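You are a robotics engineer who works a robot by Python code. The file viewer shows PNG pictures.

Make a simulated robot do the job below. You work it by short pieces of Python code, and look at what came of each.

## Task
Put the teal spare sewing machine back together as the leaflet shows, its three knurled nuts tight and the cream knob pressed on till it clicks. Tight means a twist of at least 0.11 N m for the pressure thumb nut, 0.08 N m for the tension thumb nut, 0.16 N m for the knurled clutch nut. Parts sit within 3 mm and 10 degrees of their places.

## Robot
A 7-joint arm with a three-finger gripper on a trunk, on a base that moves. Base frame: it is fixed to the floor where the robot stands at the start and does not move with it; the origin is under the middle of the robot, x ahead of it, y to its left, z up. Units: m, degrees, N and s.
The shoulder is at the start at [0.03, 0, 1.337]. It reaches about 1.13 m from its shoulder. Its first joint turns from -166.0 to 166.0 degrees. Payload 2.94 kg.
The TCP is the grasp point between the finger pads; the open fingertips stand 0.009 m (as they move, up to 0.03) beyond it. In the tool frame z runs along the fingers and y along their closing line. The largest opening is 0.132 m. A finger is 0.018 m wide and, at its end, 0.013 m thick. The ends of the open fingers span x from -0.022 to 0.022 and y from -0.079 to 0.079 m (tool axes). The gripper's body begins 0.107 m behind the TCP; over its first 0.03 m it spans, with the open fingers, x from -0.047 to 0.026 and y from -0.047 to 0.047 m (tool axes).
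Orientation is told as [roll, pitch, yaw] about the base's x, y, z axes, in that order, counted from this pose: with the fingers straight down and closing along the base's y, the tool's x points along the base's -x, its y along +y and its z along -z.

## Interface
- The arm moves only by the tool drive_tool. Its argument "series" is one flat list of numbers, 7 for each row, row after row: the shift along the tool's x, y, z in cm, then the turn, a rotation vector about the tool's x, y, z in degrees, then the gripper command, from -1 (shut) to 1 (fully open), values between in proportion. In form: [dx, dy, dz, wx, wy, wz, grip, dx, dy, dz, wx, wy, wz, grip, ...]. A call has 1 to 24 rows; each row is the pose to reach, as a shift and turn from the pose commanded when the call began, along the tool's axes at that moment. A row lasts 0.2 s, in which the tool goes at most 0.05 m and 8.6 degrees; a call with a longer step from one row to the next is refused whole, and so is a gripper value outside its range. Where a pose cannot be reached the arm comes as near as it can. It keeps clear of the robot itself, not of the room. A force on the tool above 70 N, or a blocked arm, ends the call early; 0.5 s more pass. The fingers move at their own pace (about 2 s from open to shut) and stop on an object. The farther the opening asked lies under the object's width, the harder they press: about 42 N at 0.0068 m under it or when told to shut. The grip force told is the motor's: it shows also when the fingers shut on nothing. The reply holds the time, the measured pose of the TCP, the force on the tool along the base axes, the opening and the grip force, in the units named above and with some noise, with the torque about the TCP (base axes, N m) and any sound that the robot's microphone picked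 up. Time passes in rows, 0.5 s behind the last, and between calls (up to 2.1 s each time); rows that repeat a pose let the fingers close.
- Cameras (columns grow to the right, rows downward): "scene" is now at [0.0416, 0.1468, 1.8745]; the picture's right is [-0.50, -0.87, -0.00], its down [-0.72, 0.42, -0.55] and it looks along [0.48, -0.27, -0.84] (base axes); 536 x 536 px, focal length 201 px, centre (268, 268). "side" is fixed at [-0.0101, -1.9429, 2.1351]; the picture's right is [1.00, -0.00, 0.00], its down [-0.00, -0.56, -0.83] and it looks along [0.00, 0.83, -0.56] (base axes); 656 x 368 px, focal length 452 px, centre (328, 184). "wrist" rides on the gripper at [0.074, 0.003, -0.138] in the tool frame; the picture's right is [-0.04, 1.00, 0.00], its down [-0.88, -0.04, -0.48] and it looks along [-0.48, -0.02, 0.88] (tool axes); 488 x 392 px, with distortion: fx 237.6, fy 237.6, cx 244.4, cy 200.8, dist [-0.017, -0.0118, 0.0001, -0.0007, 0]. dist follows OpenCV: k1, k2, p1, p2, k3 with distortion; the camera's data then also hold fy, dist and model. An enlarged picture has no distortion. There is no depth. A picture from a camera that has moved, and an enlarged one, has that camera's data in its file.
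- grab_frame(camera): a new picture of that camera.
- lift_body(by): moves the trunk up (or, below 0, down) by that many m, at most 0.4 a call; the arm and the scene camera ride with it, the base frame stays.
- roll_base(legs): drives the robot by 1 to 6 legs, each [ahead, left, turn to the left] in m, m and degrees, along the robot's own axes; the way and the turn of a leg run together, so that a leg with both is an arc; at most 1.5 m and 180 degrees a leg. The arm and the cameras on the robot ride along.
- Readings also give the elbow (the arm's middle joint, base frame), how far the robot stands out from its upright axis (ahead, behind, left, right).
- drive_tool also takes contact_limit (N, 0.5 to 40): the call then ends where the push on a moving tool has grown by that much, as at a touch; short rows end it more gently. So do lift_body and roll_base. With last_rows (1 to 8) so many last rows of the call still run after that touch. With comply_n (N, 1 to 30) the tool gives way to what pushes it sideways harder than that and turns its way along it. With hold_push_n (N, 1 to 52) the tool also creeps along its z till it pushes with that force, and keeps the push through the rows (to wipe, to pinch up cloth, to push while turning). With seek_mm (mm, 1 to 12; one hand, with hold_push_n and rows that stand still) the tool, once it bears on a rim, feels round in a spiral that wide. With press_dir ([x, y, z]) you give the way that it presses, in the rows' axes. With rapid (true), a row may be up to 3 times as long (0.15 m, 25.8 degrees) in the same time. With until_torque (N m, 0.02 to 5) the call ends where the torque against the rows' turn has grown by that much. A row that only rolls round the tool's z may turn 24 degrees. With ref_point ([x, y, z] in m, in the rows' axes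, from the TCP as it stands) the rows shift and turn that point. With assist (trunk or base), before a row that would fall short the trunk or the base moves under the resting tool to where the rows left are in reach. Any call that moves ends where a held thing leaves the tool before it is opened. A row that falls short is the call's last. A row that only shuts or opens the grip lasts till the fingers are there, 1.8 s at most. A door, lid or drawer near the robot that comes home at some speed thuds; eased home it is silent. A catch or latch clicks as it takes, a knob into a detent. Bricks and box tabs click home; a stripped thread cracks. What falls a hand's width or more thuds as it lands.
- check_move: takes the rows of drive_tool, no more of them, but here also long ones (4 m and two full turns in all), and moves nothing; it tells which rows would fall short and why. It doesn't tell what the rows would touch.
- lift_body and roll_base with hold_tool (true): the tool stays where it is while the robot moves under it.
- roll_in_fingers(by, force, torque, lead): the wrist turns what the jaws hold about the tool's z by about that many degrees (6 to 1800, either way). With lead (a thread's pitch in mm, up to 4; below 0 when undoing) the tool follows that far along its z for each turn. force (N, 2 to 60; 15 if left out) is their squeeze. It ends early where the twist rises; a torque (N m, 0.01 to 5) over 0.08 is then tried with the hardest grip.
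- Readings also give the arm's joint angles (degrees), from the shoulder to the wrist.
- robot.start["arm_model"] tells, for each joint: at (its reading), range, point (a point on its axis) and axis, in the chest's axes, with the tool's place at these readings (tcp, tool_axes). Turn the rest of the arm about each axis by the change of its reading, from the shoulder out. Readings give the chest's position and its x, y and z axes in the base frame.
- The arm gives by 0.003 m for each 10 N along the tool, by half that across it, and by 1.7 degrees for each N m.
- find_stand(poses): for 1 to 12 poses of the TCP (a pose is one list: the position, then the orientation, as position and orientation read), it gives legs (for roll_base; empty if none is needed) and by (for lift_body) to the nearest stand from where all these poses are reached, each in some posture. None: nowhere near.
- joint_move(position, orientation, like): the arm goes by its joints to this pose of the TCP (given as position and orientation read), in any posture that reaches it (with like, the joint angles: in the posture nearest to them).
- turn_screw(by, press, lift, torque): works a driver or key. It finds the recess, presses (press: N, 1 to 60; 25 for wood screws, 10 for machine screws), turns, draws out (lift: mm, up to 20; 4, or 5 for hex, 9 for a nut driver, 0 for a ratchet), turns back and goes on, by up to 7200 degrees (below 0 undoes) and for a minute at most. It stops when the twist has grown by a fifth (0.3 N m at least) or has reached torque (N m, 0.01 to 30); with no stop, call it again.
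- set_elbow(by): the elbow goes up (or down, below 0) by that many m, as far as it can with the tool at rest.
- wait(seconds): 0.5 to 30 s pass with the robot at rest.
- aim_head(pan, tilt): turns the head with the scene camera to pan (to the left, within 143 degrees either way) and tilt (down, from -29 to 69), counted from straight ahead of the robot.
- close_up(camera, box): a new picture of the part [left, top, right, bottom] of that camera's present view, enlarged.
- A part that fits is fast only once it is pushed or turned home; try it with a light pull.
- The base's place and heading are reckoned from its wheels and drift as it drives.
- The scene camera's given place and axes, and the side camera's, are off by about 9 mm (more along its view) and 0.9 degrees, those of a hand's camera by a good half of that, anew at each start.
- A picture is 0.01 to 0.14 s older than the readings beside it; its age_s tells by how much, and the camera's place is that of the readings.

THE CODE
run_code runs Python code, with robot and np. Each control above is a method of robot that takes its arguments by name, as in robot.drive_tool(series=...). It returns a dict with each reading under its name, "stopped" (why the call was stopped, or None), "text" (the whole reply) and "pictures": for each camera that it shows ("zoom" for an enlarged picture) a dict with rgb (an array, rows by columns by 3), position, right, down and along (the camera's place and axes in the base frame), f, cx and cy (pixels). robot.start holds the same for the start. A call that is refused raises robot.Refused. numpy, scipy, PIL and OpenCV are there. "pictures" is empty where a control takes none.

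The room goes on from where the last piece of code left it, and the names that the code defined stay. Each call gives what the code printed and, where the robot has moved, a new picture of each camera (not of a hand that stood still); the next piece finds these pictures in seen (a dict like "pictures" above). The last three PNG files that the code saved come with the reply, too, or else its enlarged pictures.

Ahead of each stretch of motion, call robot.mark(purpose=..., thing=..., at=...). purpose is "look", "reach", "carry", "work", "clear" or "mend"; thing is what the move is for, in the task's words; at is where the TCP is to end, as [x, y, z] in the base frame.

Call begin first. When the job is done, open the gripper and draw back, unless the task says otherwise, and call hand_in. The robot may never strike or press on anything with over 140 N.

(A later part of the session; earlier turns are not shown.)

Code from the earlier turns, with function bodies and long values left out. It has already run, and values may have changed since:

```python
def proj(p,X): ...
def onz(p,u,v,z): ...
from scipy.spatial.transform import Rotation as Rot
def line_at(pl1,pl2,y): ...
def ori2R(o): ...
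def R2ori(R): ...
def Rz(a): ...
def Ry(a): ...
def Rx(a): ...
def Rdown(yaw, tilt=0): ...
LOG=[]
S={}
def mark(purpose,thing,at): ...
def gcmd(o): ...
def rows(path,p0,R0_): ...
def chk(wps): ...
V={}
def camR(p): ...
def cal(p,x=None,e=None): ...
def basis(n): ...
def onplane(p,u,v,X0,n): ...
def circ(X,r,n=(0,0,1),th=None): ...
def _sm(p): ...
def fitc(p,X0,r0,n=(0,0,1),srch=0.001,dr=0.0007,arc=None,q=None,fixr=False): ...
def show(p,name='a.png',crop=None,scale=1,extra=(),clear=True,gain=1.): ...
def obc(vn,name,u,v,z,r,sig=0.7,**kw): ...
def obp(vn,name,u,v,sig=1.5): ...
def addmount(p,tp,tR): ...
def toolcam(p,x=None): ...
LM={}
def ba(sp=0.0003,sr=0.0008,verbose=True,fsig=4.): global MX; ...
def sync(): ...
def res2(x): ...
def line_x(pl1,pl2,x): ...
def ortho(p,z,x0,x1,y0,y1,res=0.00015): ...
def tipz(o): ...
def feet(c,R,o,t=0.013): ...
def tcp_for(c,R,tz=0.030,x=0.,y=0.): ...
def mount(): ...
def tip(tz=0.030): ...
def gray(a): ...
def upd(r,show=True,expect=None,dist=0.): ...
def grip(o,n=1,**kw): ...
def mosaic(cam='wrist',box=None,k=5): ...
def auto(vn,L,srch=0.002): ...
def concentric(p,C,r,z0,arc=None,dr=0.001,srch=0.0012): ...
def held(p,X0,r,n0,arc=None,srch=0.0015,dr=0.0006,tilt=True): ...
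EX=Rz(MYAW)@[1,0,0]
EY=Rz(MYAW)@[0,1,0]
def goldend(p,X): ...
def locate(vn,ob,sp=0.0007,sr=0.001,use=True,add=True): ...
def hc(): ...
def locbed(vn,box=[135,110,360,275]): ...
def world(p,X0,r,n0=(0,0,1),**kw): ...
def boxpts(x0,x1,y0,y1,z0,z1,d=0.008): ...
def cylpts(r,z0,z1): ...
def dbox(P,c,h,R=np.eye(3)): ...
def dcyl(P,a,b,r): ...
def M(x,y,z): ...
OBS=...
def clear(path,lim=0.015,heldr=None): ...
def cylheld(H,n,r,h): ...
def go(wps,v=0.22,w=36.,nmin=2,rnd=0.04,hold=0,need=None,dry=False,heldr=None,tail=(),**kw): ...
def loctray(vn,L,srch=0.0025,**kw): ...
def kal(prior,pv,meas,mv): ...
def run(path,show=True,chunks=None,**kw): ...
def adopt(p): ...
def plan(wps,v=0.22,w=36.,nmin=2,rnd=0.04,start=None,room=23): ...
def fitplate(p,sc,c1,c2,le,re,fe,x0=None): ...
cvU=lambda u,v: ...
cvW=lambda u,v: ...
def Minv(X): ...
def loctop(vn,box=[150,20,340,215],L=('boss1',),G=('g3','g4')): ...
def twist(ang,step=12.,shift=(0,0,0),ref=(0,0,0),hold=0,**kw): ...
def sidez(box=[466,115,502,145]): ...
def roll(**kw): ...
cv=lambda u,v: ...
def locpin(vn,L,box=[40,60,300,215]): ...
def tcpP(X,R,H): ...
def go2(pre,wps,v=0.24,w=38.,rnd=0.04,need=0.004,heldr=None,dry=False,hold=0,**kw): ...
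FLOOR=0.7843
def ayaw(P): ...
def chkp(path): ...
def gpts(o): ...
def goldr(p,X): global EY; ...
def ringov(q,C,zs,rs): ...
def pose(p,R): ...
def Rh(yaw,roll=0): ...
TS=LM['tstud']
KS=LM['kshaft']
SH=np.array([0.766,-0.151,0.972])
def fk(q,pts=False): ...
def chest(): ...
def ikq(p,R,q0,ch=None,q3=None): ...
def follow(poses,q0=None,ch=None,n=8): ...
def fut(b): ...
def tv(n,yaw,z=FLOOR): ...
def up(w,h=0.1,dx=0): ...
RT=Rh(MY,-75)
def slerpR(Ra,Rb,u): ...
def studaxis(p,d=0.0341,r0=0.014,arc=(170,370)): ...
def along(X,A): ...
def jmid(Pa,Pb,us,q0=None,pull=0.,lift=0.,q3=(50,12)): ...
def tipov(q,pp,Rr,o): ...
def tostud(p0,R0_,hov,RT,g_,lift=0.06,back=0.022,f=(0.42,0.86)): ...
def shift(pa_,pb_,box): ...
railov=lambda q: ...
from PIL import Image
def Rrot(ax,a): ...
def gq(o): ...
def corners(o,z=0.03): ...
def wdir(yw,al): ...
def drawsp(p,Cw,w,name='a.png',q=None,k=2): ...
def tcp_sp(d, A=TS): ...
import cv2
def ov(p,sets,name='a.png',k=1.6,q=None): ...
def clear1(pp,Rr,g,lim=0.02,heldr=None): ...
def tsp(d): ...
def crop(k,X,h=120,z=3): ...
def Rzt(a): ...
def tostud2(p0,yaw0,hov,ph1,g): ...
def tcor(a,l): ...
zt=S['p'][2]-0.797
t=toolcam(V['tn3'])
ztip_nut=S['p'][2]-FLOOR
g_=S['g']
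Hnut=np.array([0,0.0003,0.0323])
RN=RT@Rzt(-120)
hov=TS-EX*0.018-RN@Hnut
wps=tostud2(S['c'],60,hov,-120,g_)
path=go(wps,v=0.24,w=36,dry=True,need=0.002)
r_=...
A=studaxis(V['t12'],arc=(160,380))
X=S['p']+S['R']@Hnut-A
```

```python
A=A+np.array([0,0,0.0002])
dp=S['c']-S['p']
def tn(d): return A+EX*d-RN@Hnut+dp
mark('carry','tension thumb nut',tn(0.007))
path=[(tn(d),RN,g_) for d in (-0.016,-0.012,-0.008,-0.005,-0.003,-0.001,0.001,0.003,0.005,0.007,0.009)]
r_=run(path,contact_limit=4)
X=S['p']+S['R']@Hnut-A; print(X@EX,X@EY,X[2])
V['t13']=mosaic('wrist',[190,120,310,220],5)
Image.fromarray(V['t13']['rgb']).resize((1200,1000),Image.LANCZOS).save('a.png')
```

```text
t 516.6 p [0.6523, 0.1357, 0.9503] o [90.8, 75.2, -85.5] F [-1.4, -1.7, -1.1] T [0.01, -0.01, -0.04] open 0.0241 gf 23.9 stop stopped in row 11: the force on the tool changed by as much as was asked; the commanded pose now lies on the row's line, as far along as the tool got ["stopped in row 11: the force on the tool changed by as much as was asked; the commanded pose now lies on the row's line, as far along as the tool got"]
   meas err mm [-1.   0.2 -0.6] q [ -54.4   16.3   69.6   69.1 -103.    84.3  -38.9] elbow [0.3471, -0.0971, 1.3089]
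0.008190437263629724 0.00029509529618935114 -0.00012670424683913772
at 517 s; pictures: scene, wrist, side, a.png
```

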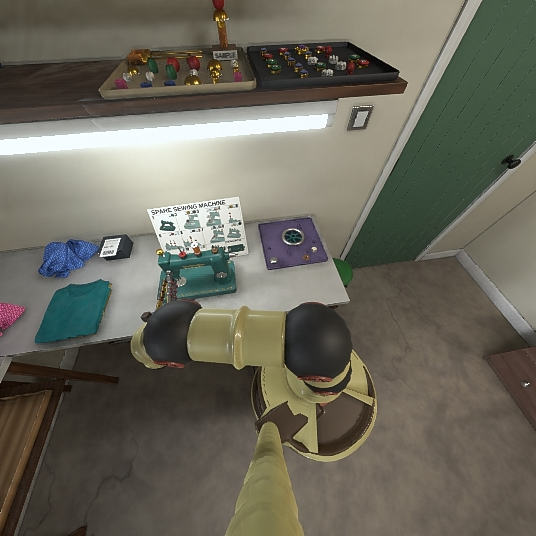

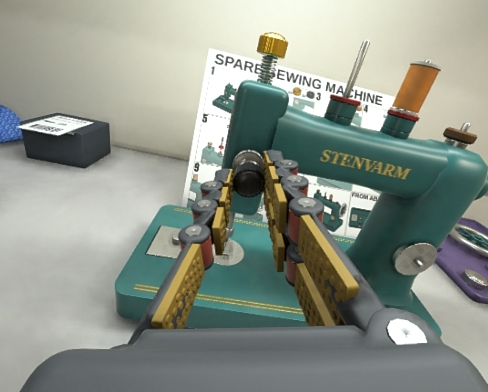

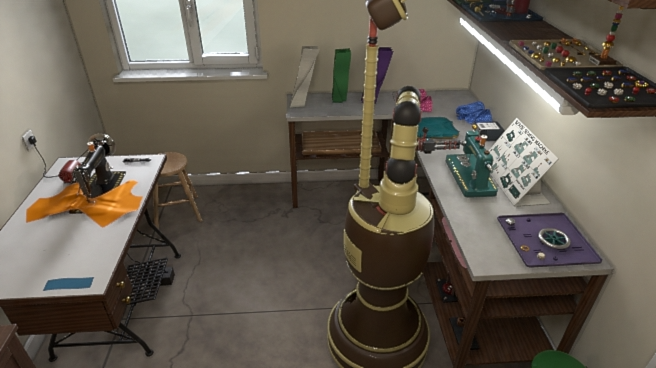

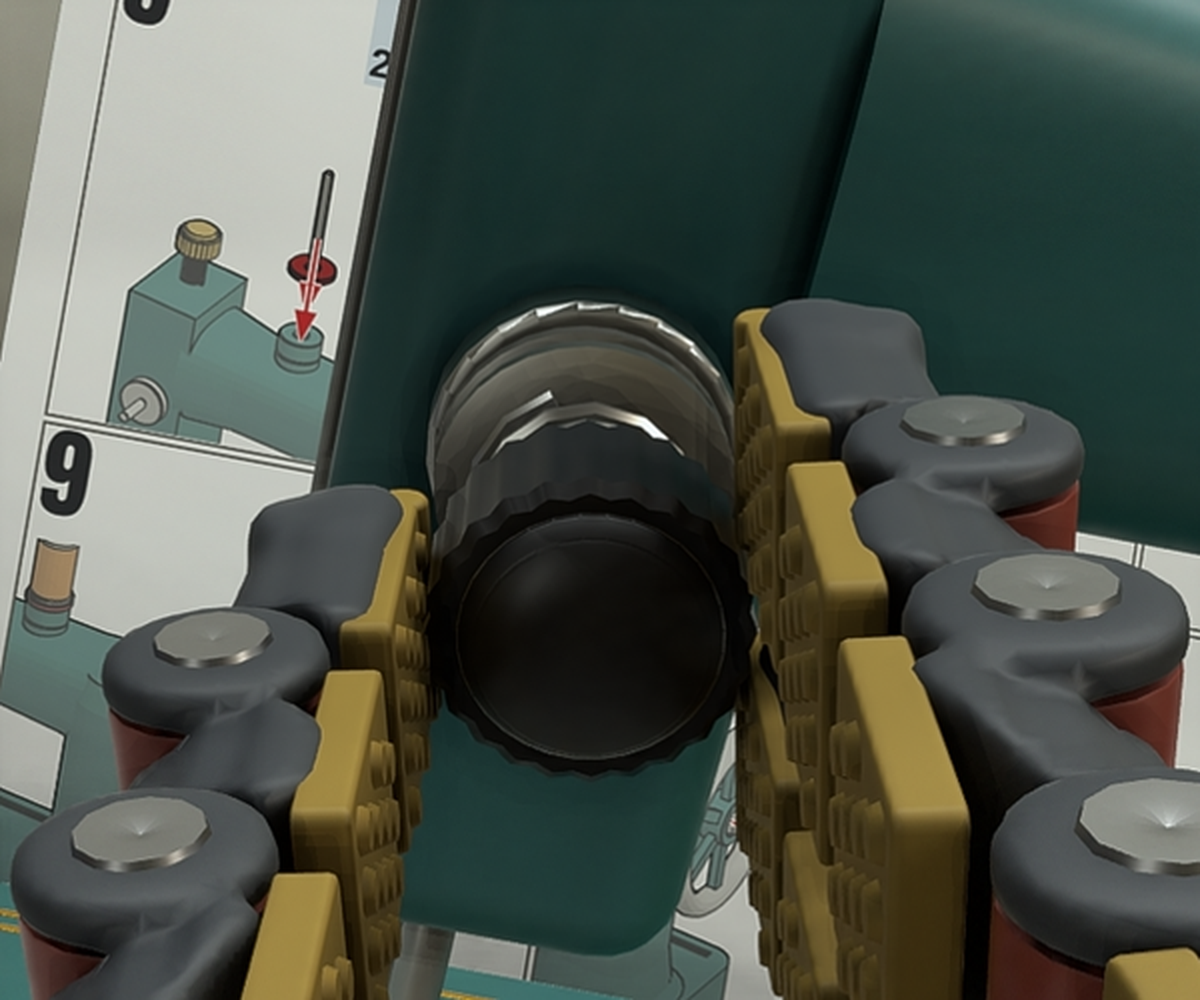

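```python
mark('work','tension thumb nut',S['c']+EX*0.0005)
r_=twist(198,step=18,ref=(0,0.0003,0),hold_push_n=4,until_torque=0.1)
print(r_['text'])
X=S['p']+S['R']@Hnut-A; print(X@EX,X@EY,X[2])
V['t14']=mosaic('wrist',[190,120,310,220],5)
Image.fromarray(V['t14']['rgb']).resize((1200,1000),Image.LANCZOS).save('a.png')
```

```text
t 519.3 p [0.6529, 0.1346, 0.9508] o [88.7, -86.6, -85.1] F [-3.5, -1.0, 1.4] T [0.0, -0.02, -0.02] open 0.0241 gf 23.7 stop None []
q [ -54.2    3.1   96.6   44.5 -101.8   81.6  148.7]
time: 519.3
position: [0.6529, 0.1346, 0.9508]
orientation: [88.7, -86.6, -85.1]
contact_force: [-3.5, -1.0, 1.4]
ft_torque: [0.0, -0.02, -0.02]
opening: 0.0241
grasp_force: 23.7
joint angles: [-54.2, 3.1, 96.6, 44.5, -101.8, 81.6, 148.7]
elbow: [0.3343, -0.1555, 1.2645]
joints allow a turn about the tool's z of: [20.0, -340.0]
trunk travel left (down, up): [-0.183, 0.357]
robot x, y, heading: [0.2639, -0.3918, 24.9]
stands out: [0.611, 0.295, 0.474, 0.27]
chest position: [0.2657, -0.3853, 1.1178]
chest axes: [[0.9053, 0.4248, -0.0021], [-0.4248, 0.9053, -0.0036], [0.0004, 0.0042, 1.0]]
head pan, tilt: [-29.9, 56.5]
0.008684835299185213 -0.0005407354363025123 0.0005713736173634798
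at 519 s; pictures: scene, wrist, side, a.png
```

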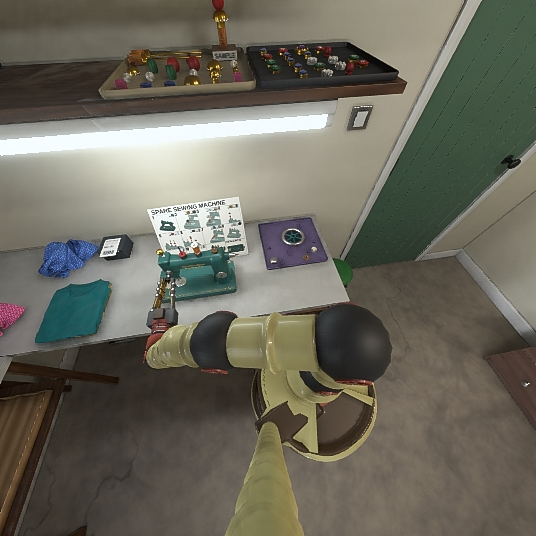

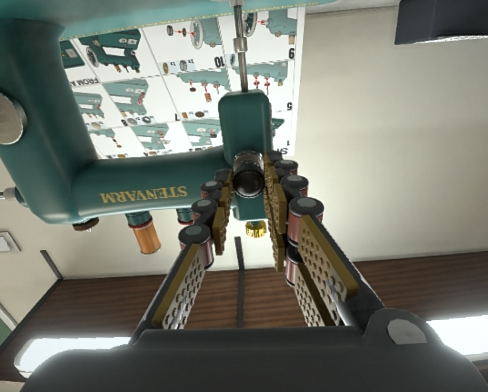

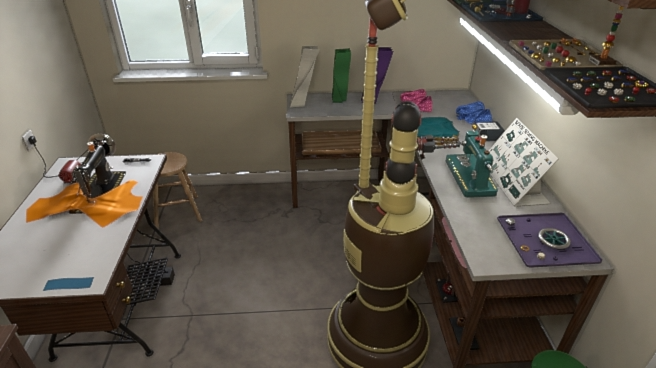

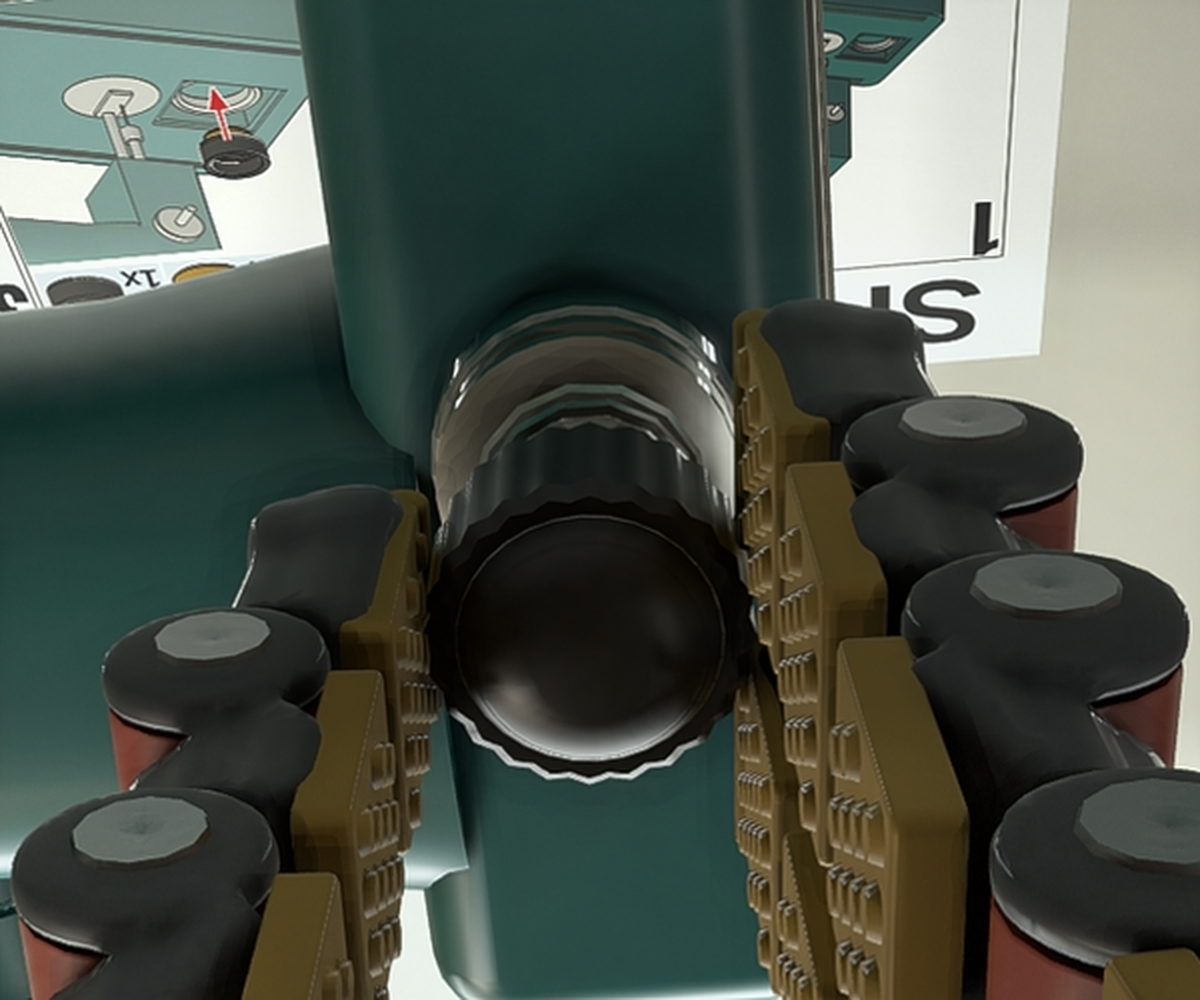

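```python
for e in LOG:
    if 'rolled' in e['text'] or 'stroke' in e['text']: print(e['time'],[l for l in e['text'].split('\n') if 'roll' in l or 'stroke' in l or 'twist' in l])
mark('work','tension thumb nut',S['p']+EX*0.004)
r_=roll(by=1800,force=15,torque=0.12,lead=1.0)
print(r_['text'])
X=S['p']+S['R']@Hnut-A; print(X@EX,X@EY,X[2])
V['t15']=mosaic('wrist',[190,120,310,220],5)
Image.fromarray(V['t15']['rgb']).resize((1200,1000),Image.LANCZOS).save('a.png')
```

```text
195.4 ['fingers rolled: 720.0', 'strokes: 5']
238.6 ['fingers rolled: 490.0', 'strokes: 5', 'stopped: the twist at the wrist rose to the torque asked for']
t 586.0 p [0.6585, 0.1354, 0.95] o [90.6, -86.1, -86.4] F [-0.3, 0.6, -0.1] T [-0.01, 0.01, 0.0] open 0.0365 gf 0.1 stop None ['mean force: [-0.07, 0.27, -0.36]', 'fingers rolled: 1080.0', 'strokes: 7']
q [ -53.6   10.9   79.5   61.  -103.6   82.9  156.4] {'stopped': None, 'mean force': [-0.07, 0.27, -0.36], 'fingers rolled': 1080.0, 'strokes': 7}
time: 586.0
position: [0.6585, 0.1354, 0.95]
orientation: [90.6, -86.1, -86.4]
contact_force: [-0.3, 0.6, -0.1]
mean force: [-0.07, 0.27, -0.36]
ft_torque: [-0.01, 0.01, 0.0]
opening: 0.0365
grasp_force: 0.1
joint angles: [-53.6, 10.9, 79.5, 61.0, -103.6, 82.9, 156.4]
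elbow: [0.3444, -0.1163, 1.2986]
trunk travel left (down, up): [-0.183, 0.357]
robot x, y, heading: [0.2639, -0.3918, 24.9]
stands out: [0.619, 0.295, 0.469, 0.27]
chest position: [0.2667, -0.3852, 1.1192]
chest axes: [[0.9053, 0.4248, -0.0032], [-0.4248, 0.9053, -0.0039], [0.0013, 0.0049, 1.0]]
head pan, tilt: [-29.9, 56.5]
fingers rolled: 1080.0
strokes: 7
0.013661113100954426 -0.00015648622037763412 0.00022243734286819805
at 586 s; pictures: scene, wrist, side, a.png
```

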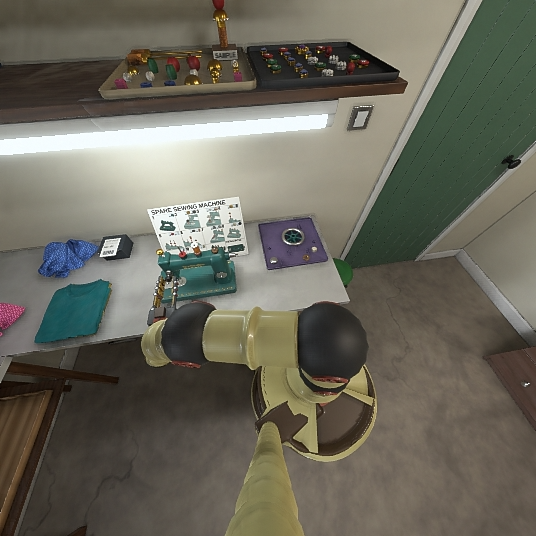

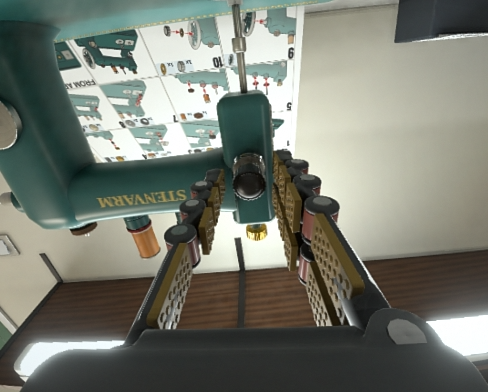

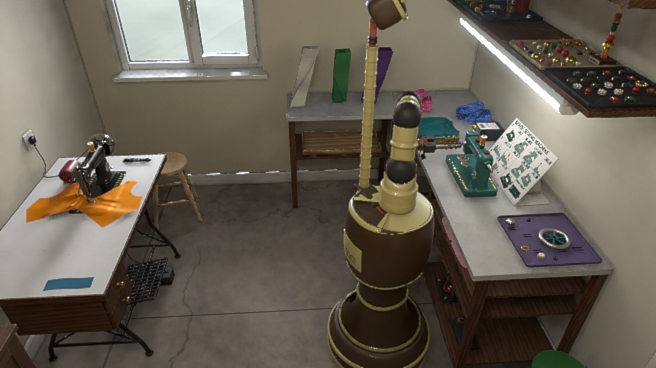

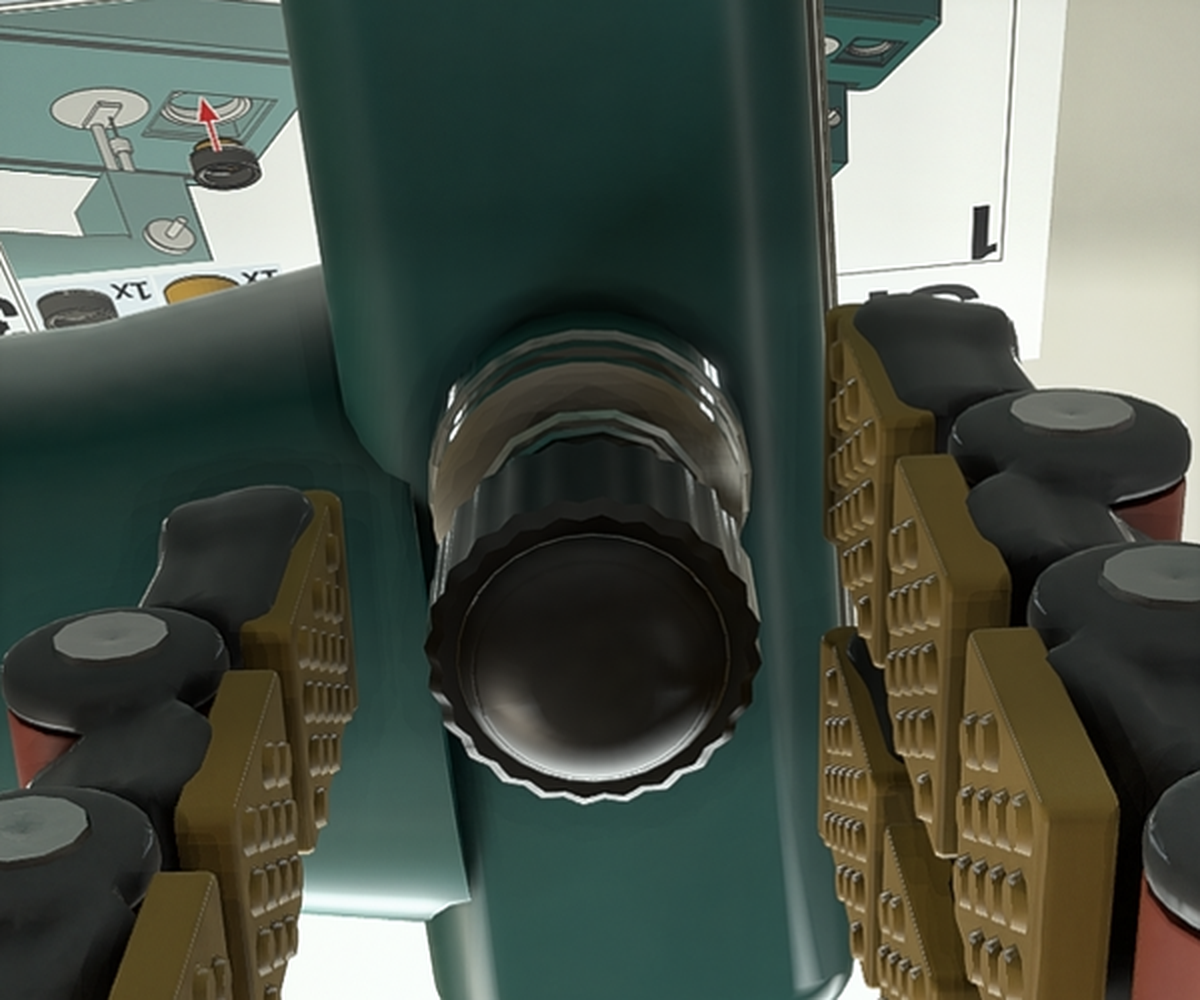

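```python
mark('work','tension thumb nut',S['p']+EX*0.0015)
r_=roll(by=1080,force=15,torque=0.12,lead=1.0)
print(r_['text'])
X=S['p']+S['R']@Hnut-A; print(X@EX,X@EY,X[2])
V['t16']=mosaic('wrist',[190,120,310,220],5)
Image.fromarray(V['t16']['rgb']).resize((1200,1000),Image.LANCZOS).save('a.png')
```

```text
t 608.8 p [0.6585, 0.1359, 0.9503] o [-89.8, -23.6, 93.5] F [-0.3, 0.3, 0.8] T [0.01, 0.0, 0.05] open 0.0357 gf 0.1 stop the twist at the wrist rose to the torque asked for ['mean force: [-0.39, -0.52, 0.13]', 'fingers rolled: 140.0', 'strokes: 3', 'stopped: the twist at the wrist rose to the torque asked for']
q [ -53.6   17.8   66.1   71.9 -103.5   83.9   90.5] {'stopped': 'the twist at the wrist rose to the torque asked for', 'mean force': [-0.39, -0.52, 0.13], 'fingers rolled': 140.0, 'strokes': 3}
time: 608.8
position: [0.6585, 0.1359, 0.9503]
orientation: [-89.8, -23.6, 93.5]
contact_force: [-0.3, 0.3, 0.8]
mean force: [-0.39, -0.52, 0.13]
ft_torque: [0.01, 0.0, 0.05]
opening: 0.0357
grasp_force: 0.1
joint angles: [-53.6, 17.8, 66.1, 71.9, -103.5, 83.9, 90.5]
elbow: [0.3462, -0.0905, 1.3137]
trunk travel left (down, up): [-0.183, 0.357]
robot x, y, heading: [0.2639, -0.3918, 24.9]
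stands out: [0.62, 0.295, 0.471, 0.27]
chest position: [0.2668, -0.3849, 1.1192]
chest axes: [[0.9053, 0.4248, -0.0034], [-0.4248, 0.9053, -0.0041], [0.0013, 0.0052, 1.0]]
head pan, tilt: [-29.9, 56.5]
fingers rolled: 140.0
strokes: 3
stopped: the twist at the wrist rose to the torque asked for
0.014790659587634352 -0.00029129454718906516 0.00016809471642564855
at 609 s; pictures: scene, wrist, side, a.png
```

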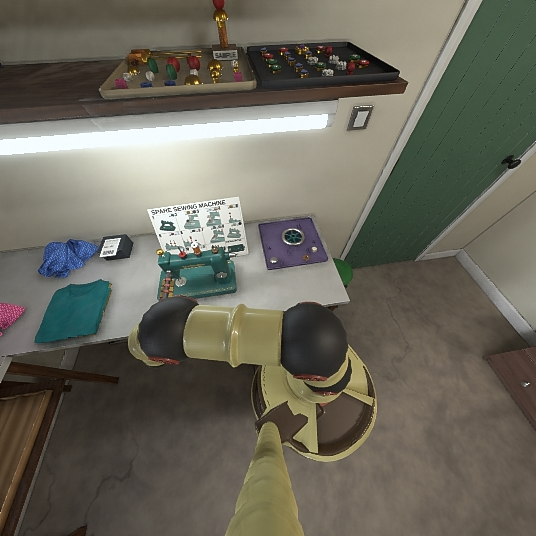

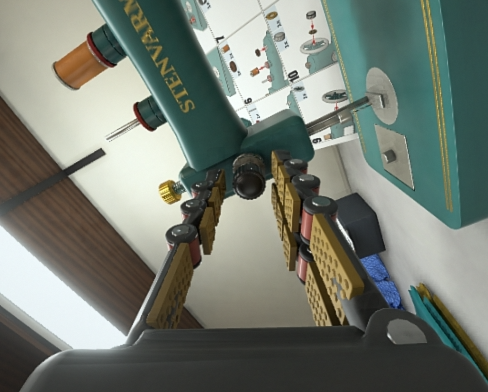

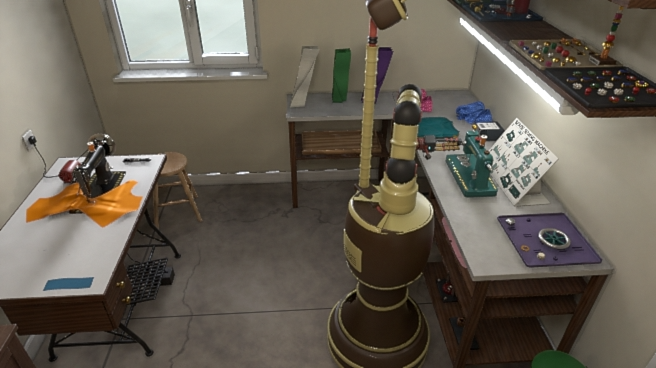

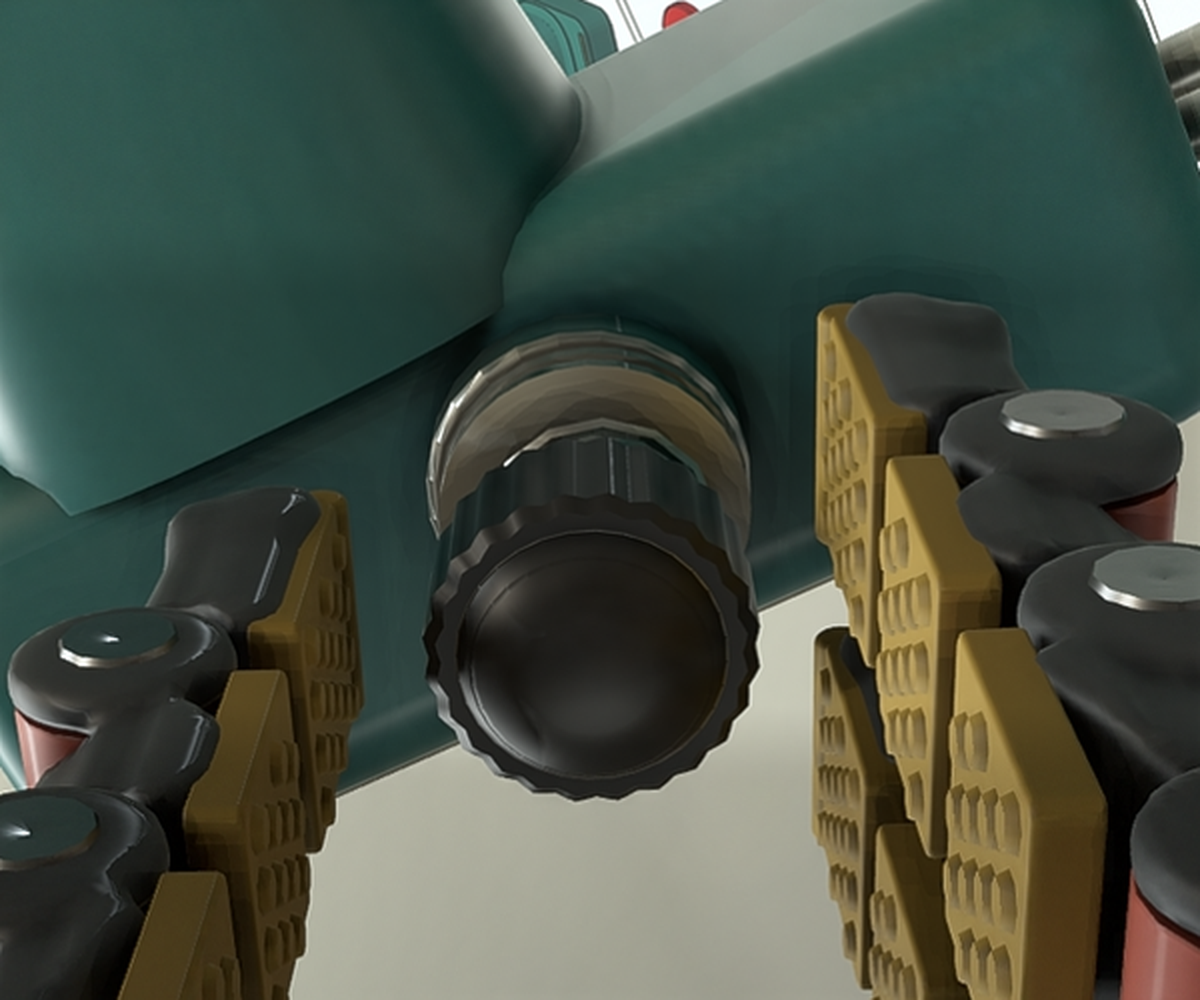

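```python
OBS['mtnut']=lambda P: dcyl(P,TS-EX*0.005,TS+EX*0.013,0.0125)
def best(X,n=6,m=60,names=None):
    good=[]
    for k in (names or V):
        q=cal(V[k]); d=(X-q['position'])@q['along']
        if d>0.05:
            u=proj(q,X); sh=V[k]['rgb'].shape
            if m<u[0]<sh[1]-m and m<u[1]<sh[0]-m: good.append((round(q['f']/d),k))
    good.sort(reverse=True); return good[:n]
def crops(X,n=8,rad=0.026,sz=440,names=None,m=40):
    g=best(X,n,m,names); print(g); ims=[]
    for s,k in g:
        h=int(s*rad); ims.append(cv2.resize(crop(k,X,h,1),(sz,sz),interpolation=cv2.INTER_CUBIC))
    while len(ims)%4: ims.append(np.zeros((sz,sz,3),np.uint8))
    return np.vstack([np.hstack(ims[i:i+4]) for i in range(0,len(ims),4)])
Image.fromarray(crops(LM['knob']-[0,0,0.007])).save('a.png')
Image.fromarray(crops(KS+EX*0.005,rad=0.024)).save('b.png')
```

```text
[(10800, 'p2b'), (8395, 'spa'), (7373, 'p2a'), (7354, 'p2'), (6321, 'sc'), (6318, 'sb'), (6232, 'dA5'), (5857, 'S')]
[(6295, 'X2'), (5172, 'm12'), (5092, 'K'), (4803, 'w1'), (4469, 'f1'), (4456, 'f2'), (3629, 'X'), (3393, 'W')]
at 609 s; pictures: a.png, b.png
```

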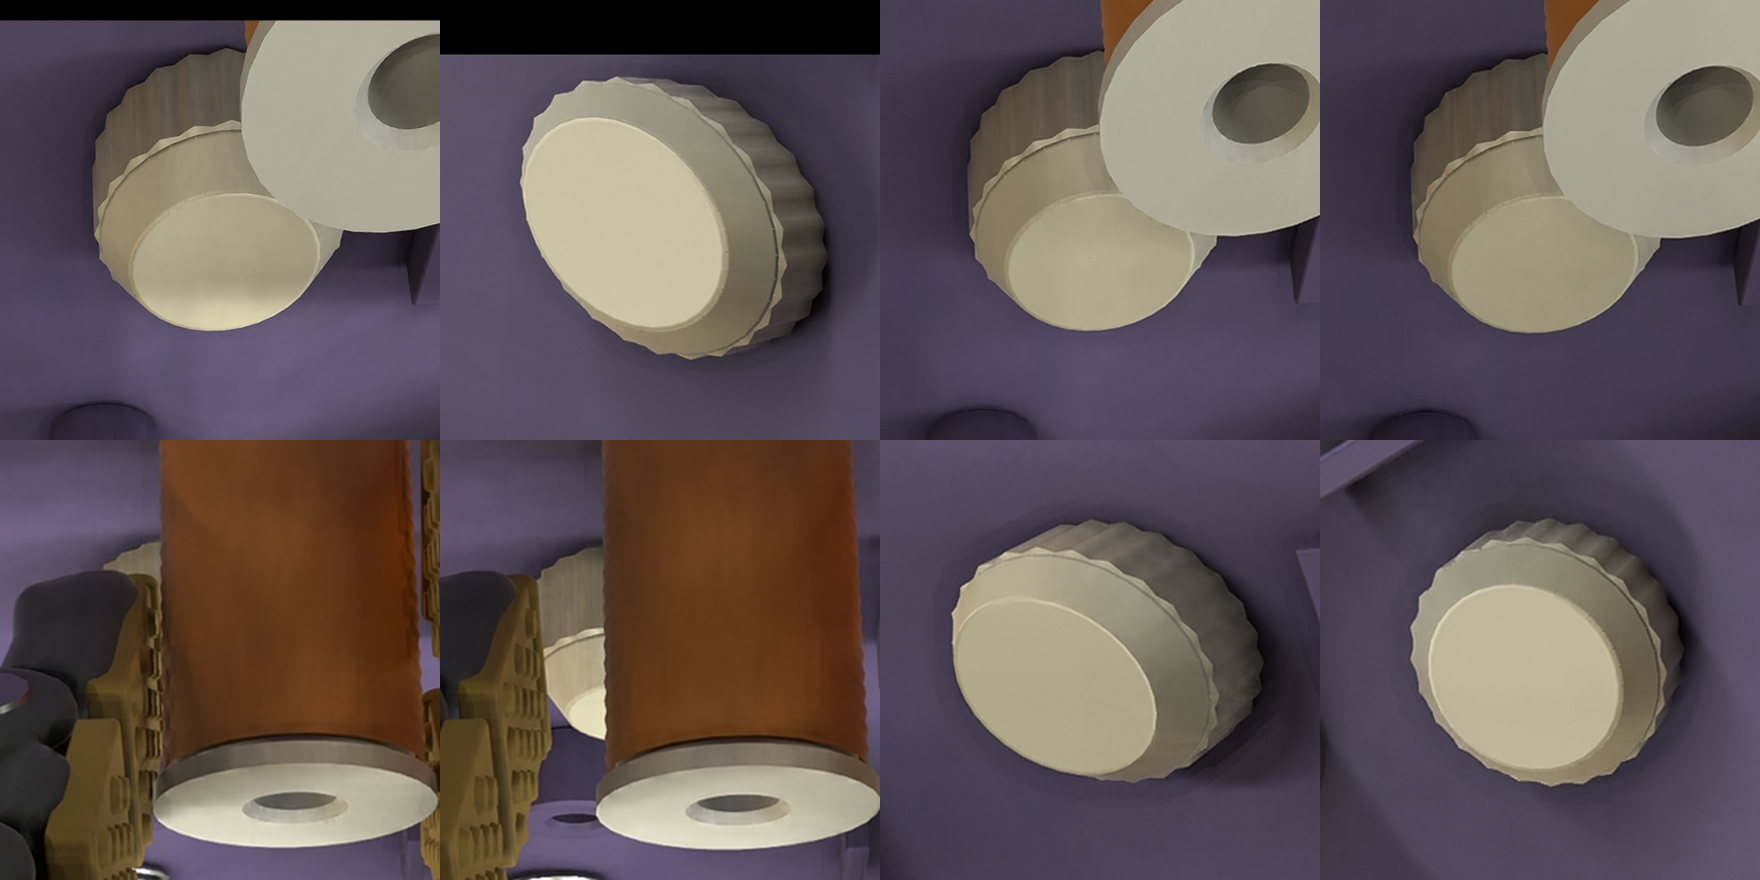

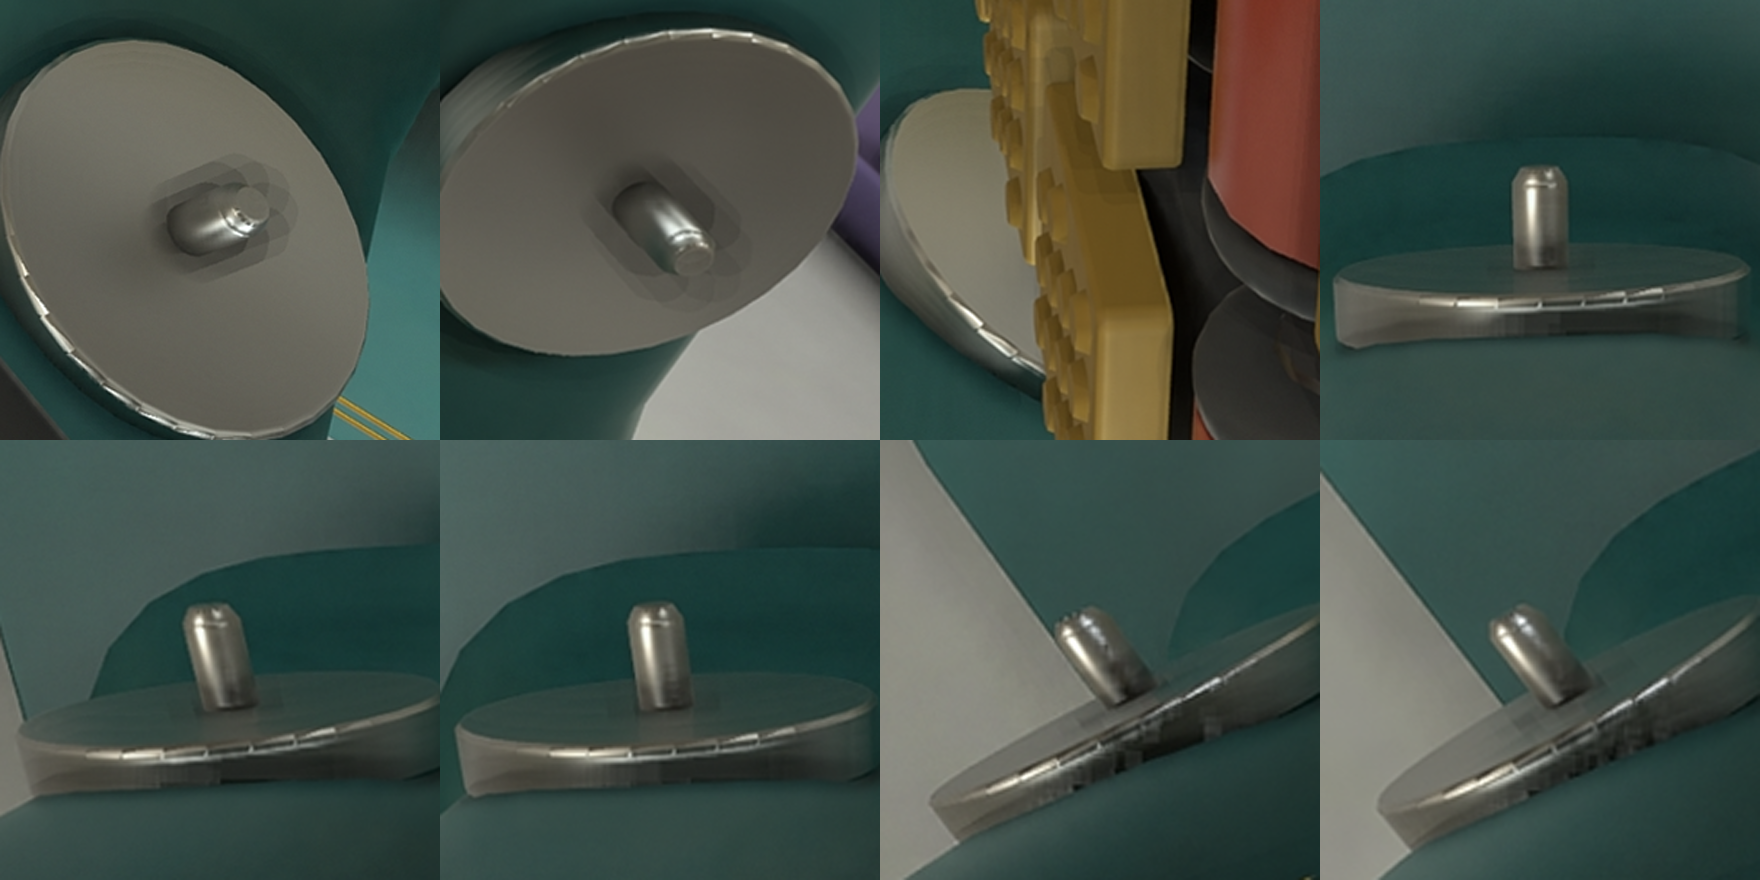

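```python
KN=LM['knob']; print(KN)
Rk=Rdown(-70,0)
hovk=np.r_[KN[:2],FOOT] if False else np.r_[KN[:2],FLOOR+0.0325+0.026]
o_=OBS.pop('knob'); clear1(np.r_[KN[:2],FLOOR+0.0325],Rk,0.041); OBS['knob']=o_
ph1=np.degrees(Rot.from_matrix(RT.T@S['R']).as_rotvec()); print(ph1)
c0=S['c'].copy(); R_=S['R'].copy(); g0=S['g']; print(g0,S['open'],c0,S['p'])
fw=tostud2(hovk,-70,c0-EX*0.03,ph1[2],0.041)
wps=[(c0-EX*0.048,R_,g0),(fw[2][0],fw[2][1],0.041),(np.array([0.665,-0.22,0.94]),fw[1][1],0.041),(hovk+np.array([-0.012,0.012,0.05]),Rk,0.041),(hovk,Rk,0.041)]
path=go(wps,v=0.24,w=36,dry=True,need=0.002)
print(chkp(path))
```

```text
[ 0.8978 -0.5429  0.7998]
clearance {'bench': (0.008, 0), 'hold2': (0.0088, 0), 'tray': (0.0027, 0)} rows 1
[-0.0596  0.3583  8.6441]
0.0357 0.0357 [0.6585 0.1355 0.9504] [0.6585 0.1355 0.9504]
clearance {'tstud': (0.0109, 0), 'tstack': (0.0066, 0), 'mtnut': (0.0055, 0), 'knob': (0.014, 33)} rows 34
every row is in reach
True
at 609 s; pictures: scene, wrist, side
```

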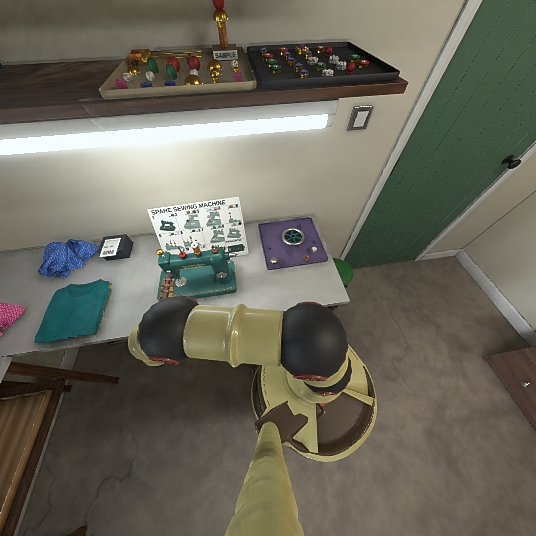

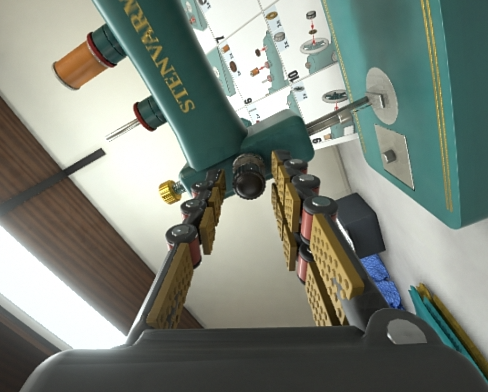

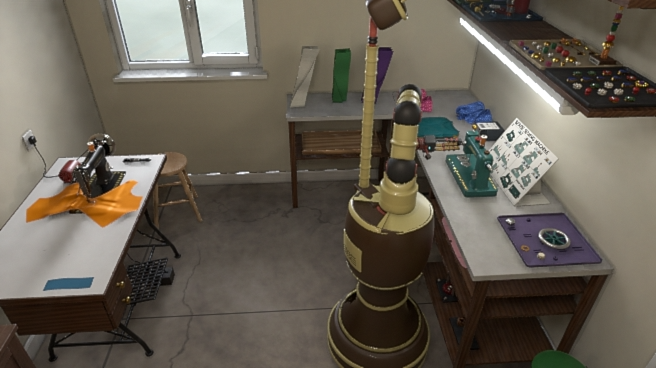

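```python
wps[0]=(c0-EX*0.058,R_,g0)
path=go(wps,v=0.24,w=36,dry=True,need=0.002,rnd=0.03)
print([(round((x[0]-c0)@EX*1000),round((x[0]-c0)@EY*1000)) for x in path[:8]])
if chkp(path):
    mark('reach','cream knob',hovk)
    r_=go(wps,v=0.24,w=36,need=0.002,rnd=0.03)
V['k1']=mosaic('wrist',[130,60,390,260],5)
p=V['k1']; ov(p,[circ(KN,0.0108)[::3],circ(LM['hold2'],0.0088)[::3],circ(LM['washer'],0.0165)[::2]],k=1)
```

```text
clearance {'tstud': (0.0109, 0), 'tstack': (0.0067, 0), 'mtnut': (0.0055, 0), 'knob': (0.014, 33)} rows 34
[(-8, 0), (-31, 0), (-56, -9), (-58, -38), (-58, -68), (-57, -97), (-53, -125), (-49, -152)]
every row is in reach
clearance {'tstud': (0.0109, 0), 'tstack': (0.0067, 0), 'mtnut': (0.0055, 0), 'knob': (0.014, 33)} rows 34
t 612.4 p [0.657, -0.1708, 0.9441] o [-14.3, -46.0, -0.7] F [-0.8, 0.9, 0.2] T [0.0, -0.01, -0.02] open 0.0405 gf 0.0 stop None []
t 616.9 p [0.8964, -0.5435, 0.843] o [0.3, 0.1, -70.1] F [0.4, 0.0, 0.1] T [0.02, 0.01, 0.02] open 0.0405 gf 0.1 stop None []
   meas err mm [-1.2 -0.8 -0. ] q [40.6 28.2 30.3 80.5  0.4 40.6 54.3] elbow [0.5975, -0.4658, 1.3991]
at 617 s; pictures: scene, wrist, side, a.png
```

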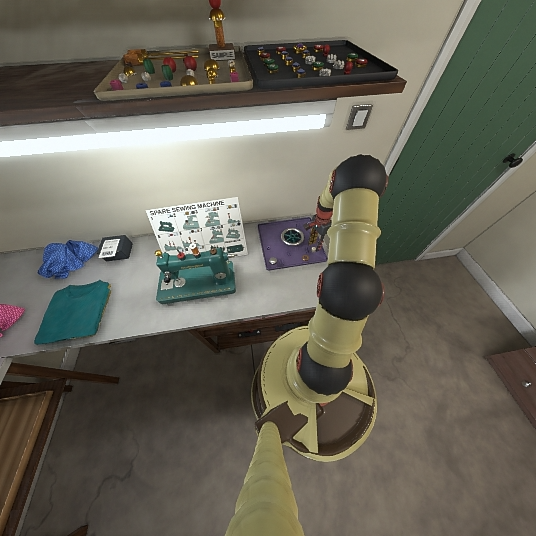

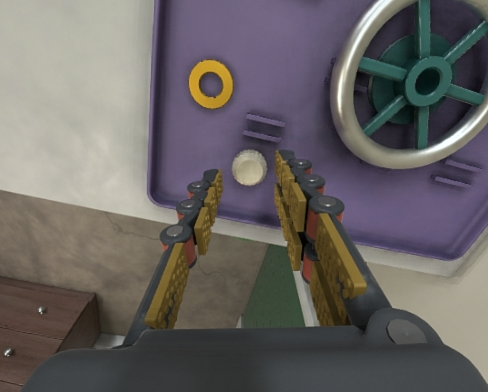

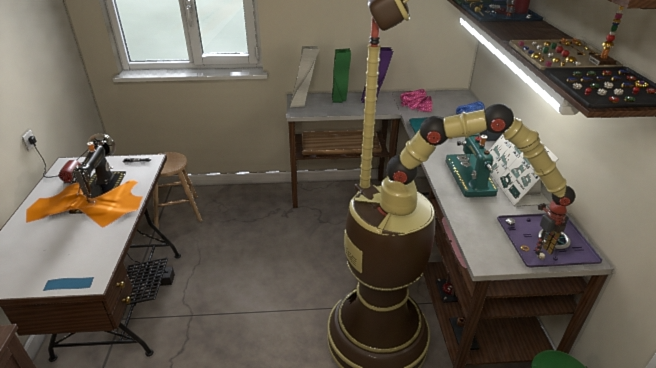

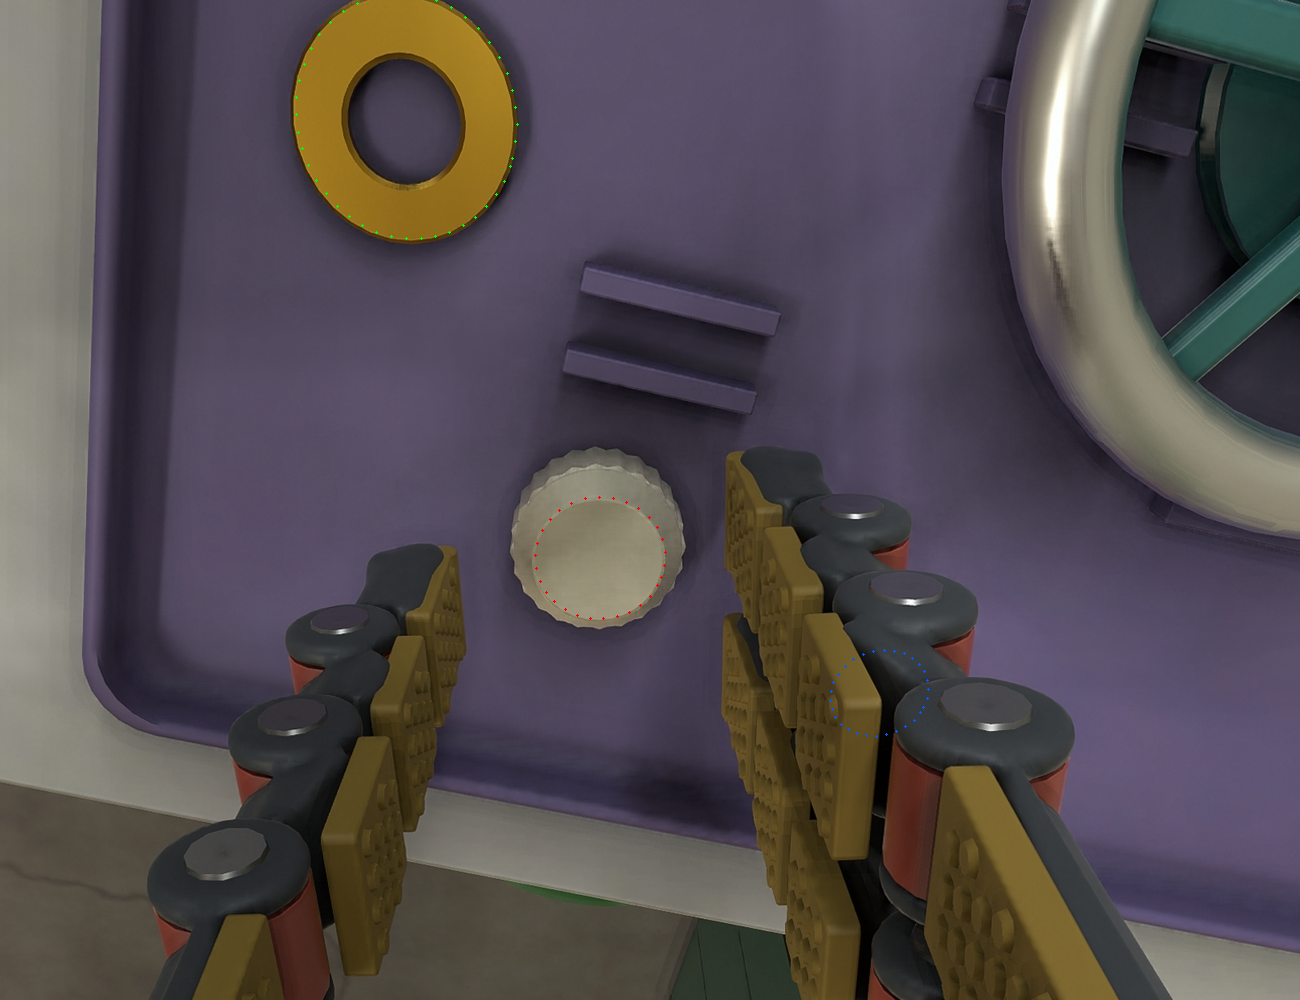

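```python
V['wh3']=mosaic('wrist',[310,0,488,190],5)
q=cal(V['k1']); C=onz(q,598.5,559,KN[2]); print(C-KN)
pgk=np.r_[C[:2],FLOOR+0.0325]-Rk[:,1]*0.0003
OBS.pop('knob')
mark('reach','cream knob',pgk)
r_=go([(pgk,Rk,0.041)],v=0.05,need=0.001)
V['k2']=mosaic('wrist',[190,130,310,230],5)
t=toolcam(V['k2']); zt=S['p'][2]-KN[2]
ov(V['k2'],[circ(np.array([0,0,zt]),0.0108)[::3]],q=t,k=2); print(zt,S['p'],S['c'])
```

```text
[-0.0002 -0.0001  0.    ]
clearance {'bench': (0.008, 5), 'hold2': (0.0092, 4), 'tray': (0.0027, 5)} rows 6
t 618.4 p [0.8993, -0.5429, 0.8197] o [0.4, 0.1, -70.1] F [1.1, 1.6, 5.8] T [0.23, -0.1, -0.03] open 0.0408 gf 1.3 stop None []
   meas err mm [1.6 0.7 2.7] q [40.5 30.3 30.9 79.4  0.6 39.  54.2] elbow [0.6087, -0.4655, 1.3847]
0.01962780652640761 [ 0.8989 -0.5424  0.8195] [ 0.898  -0.5427  0.8181]
at 618 s; pictures: scene, wrist, side, a.png
```

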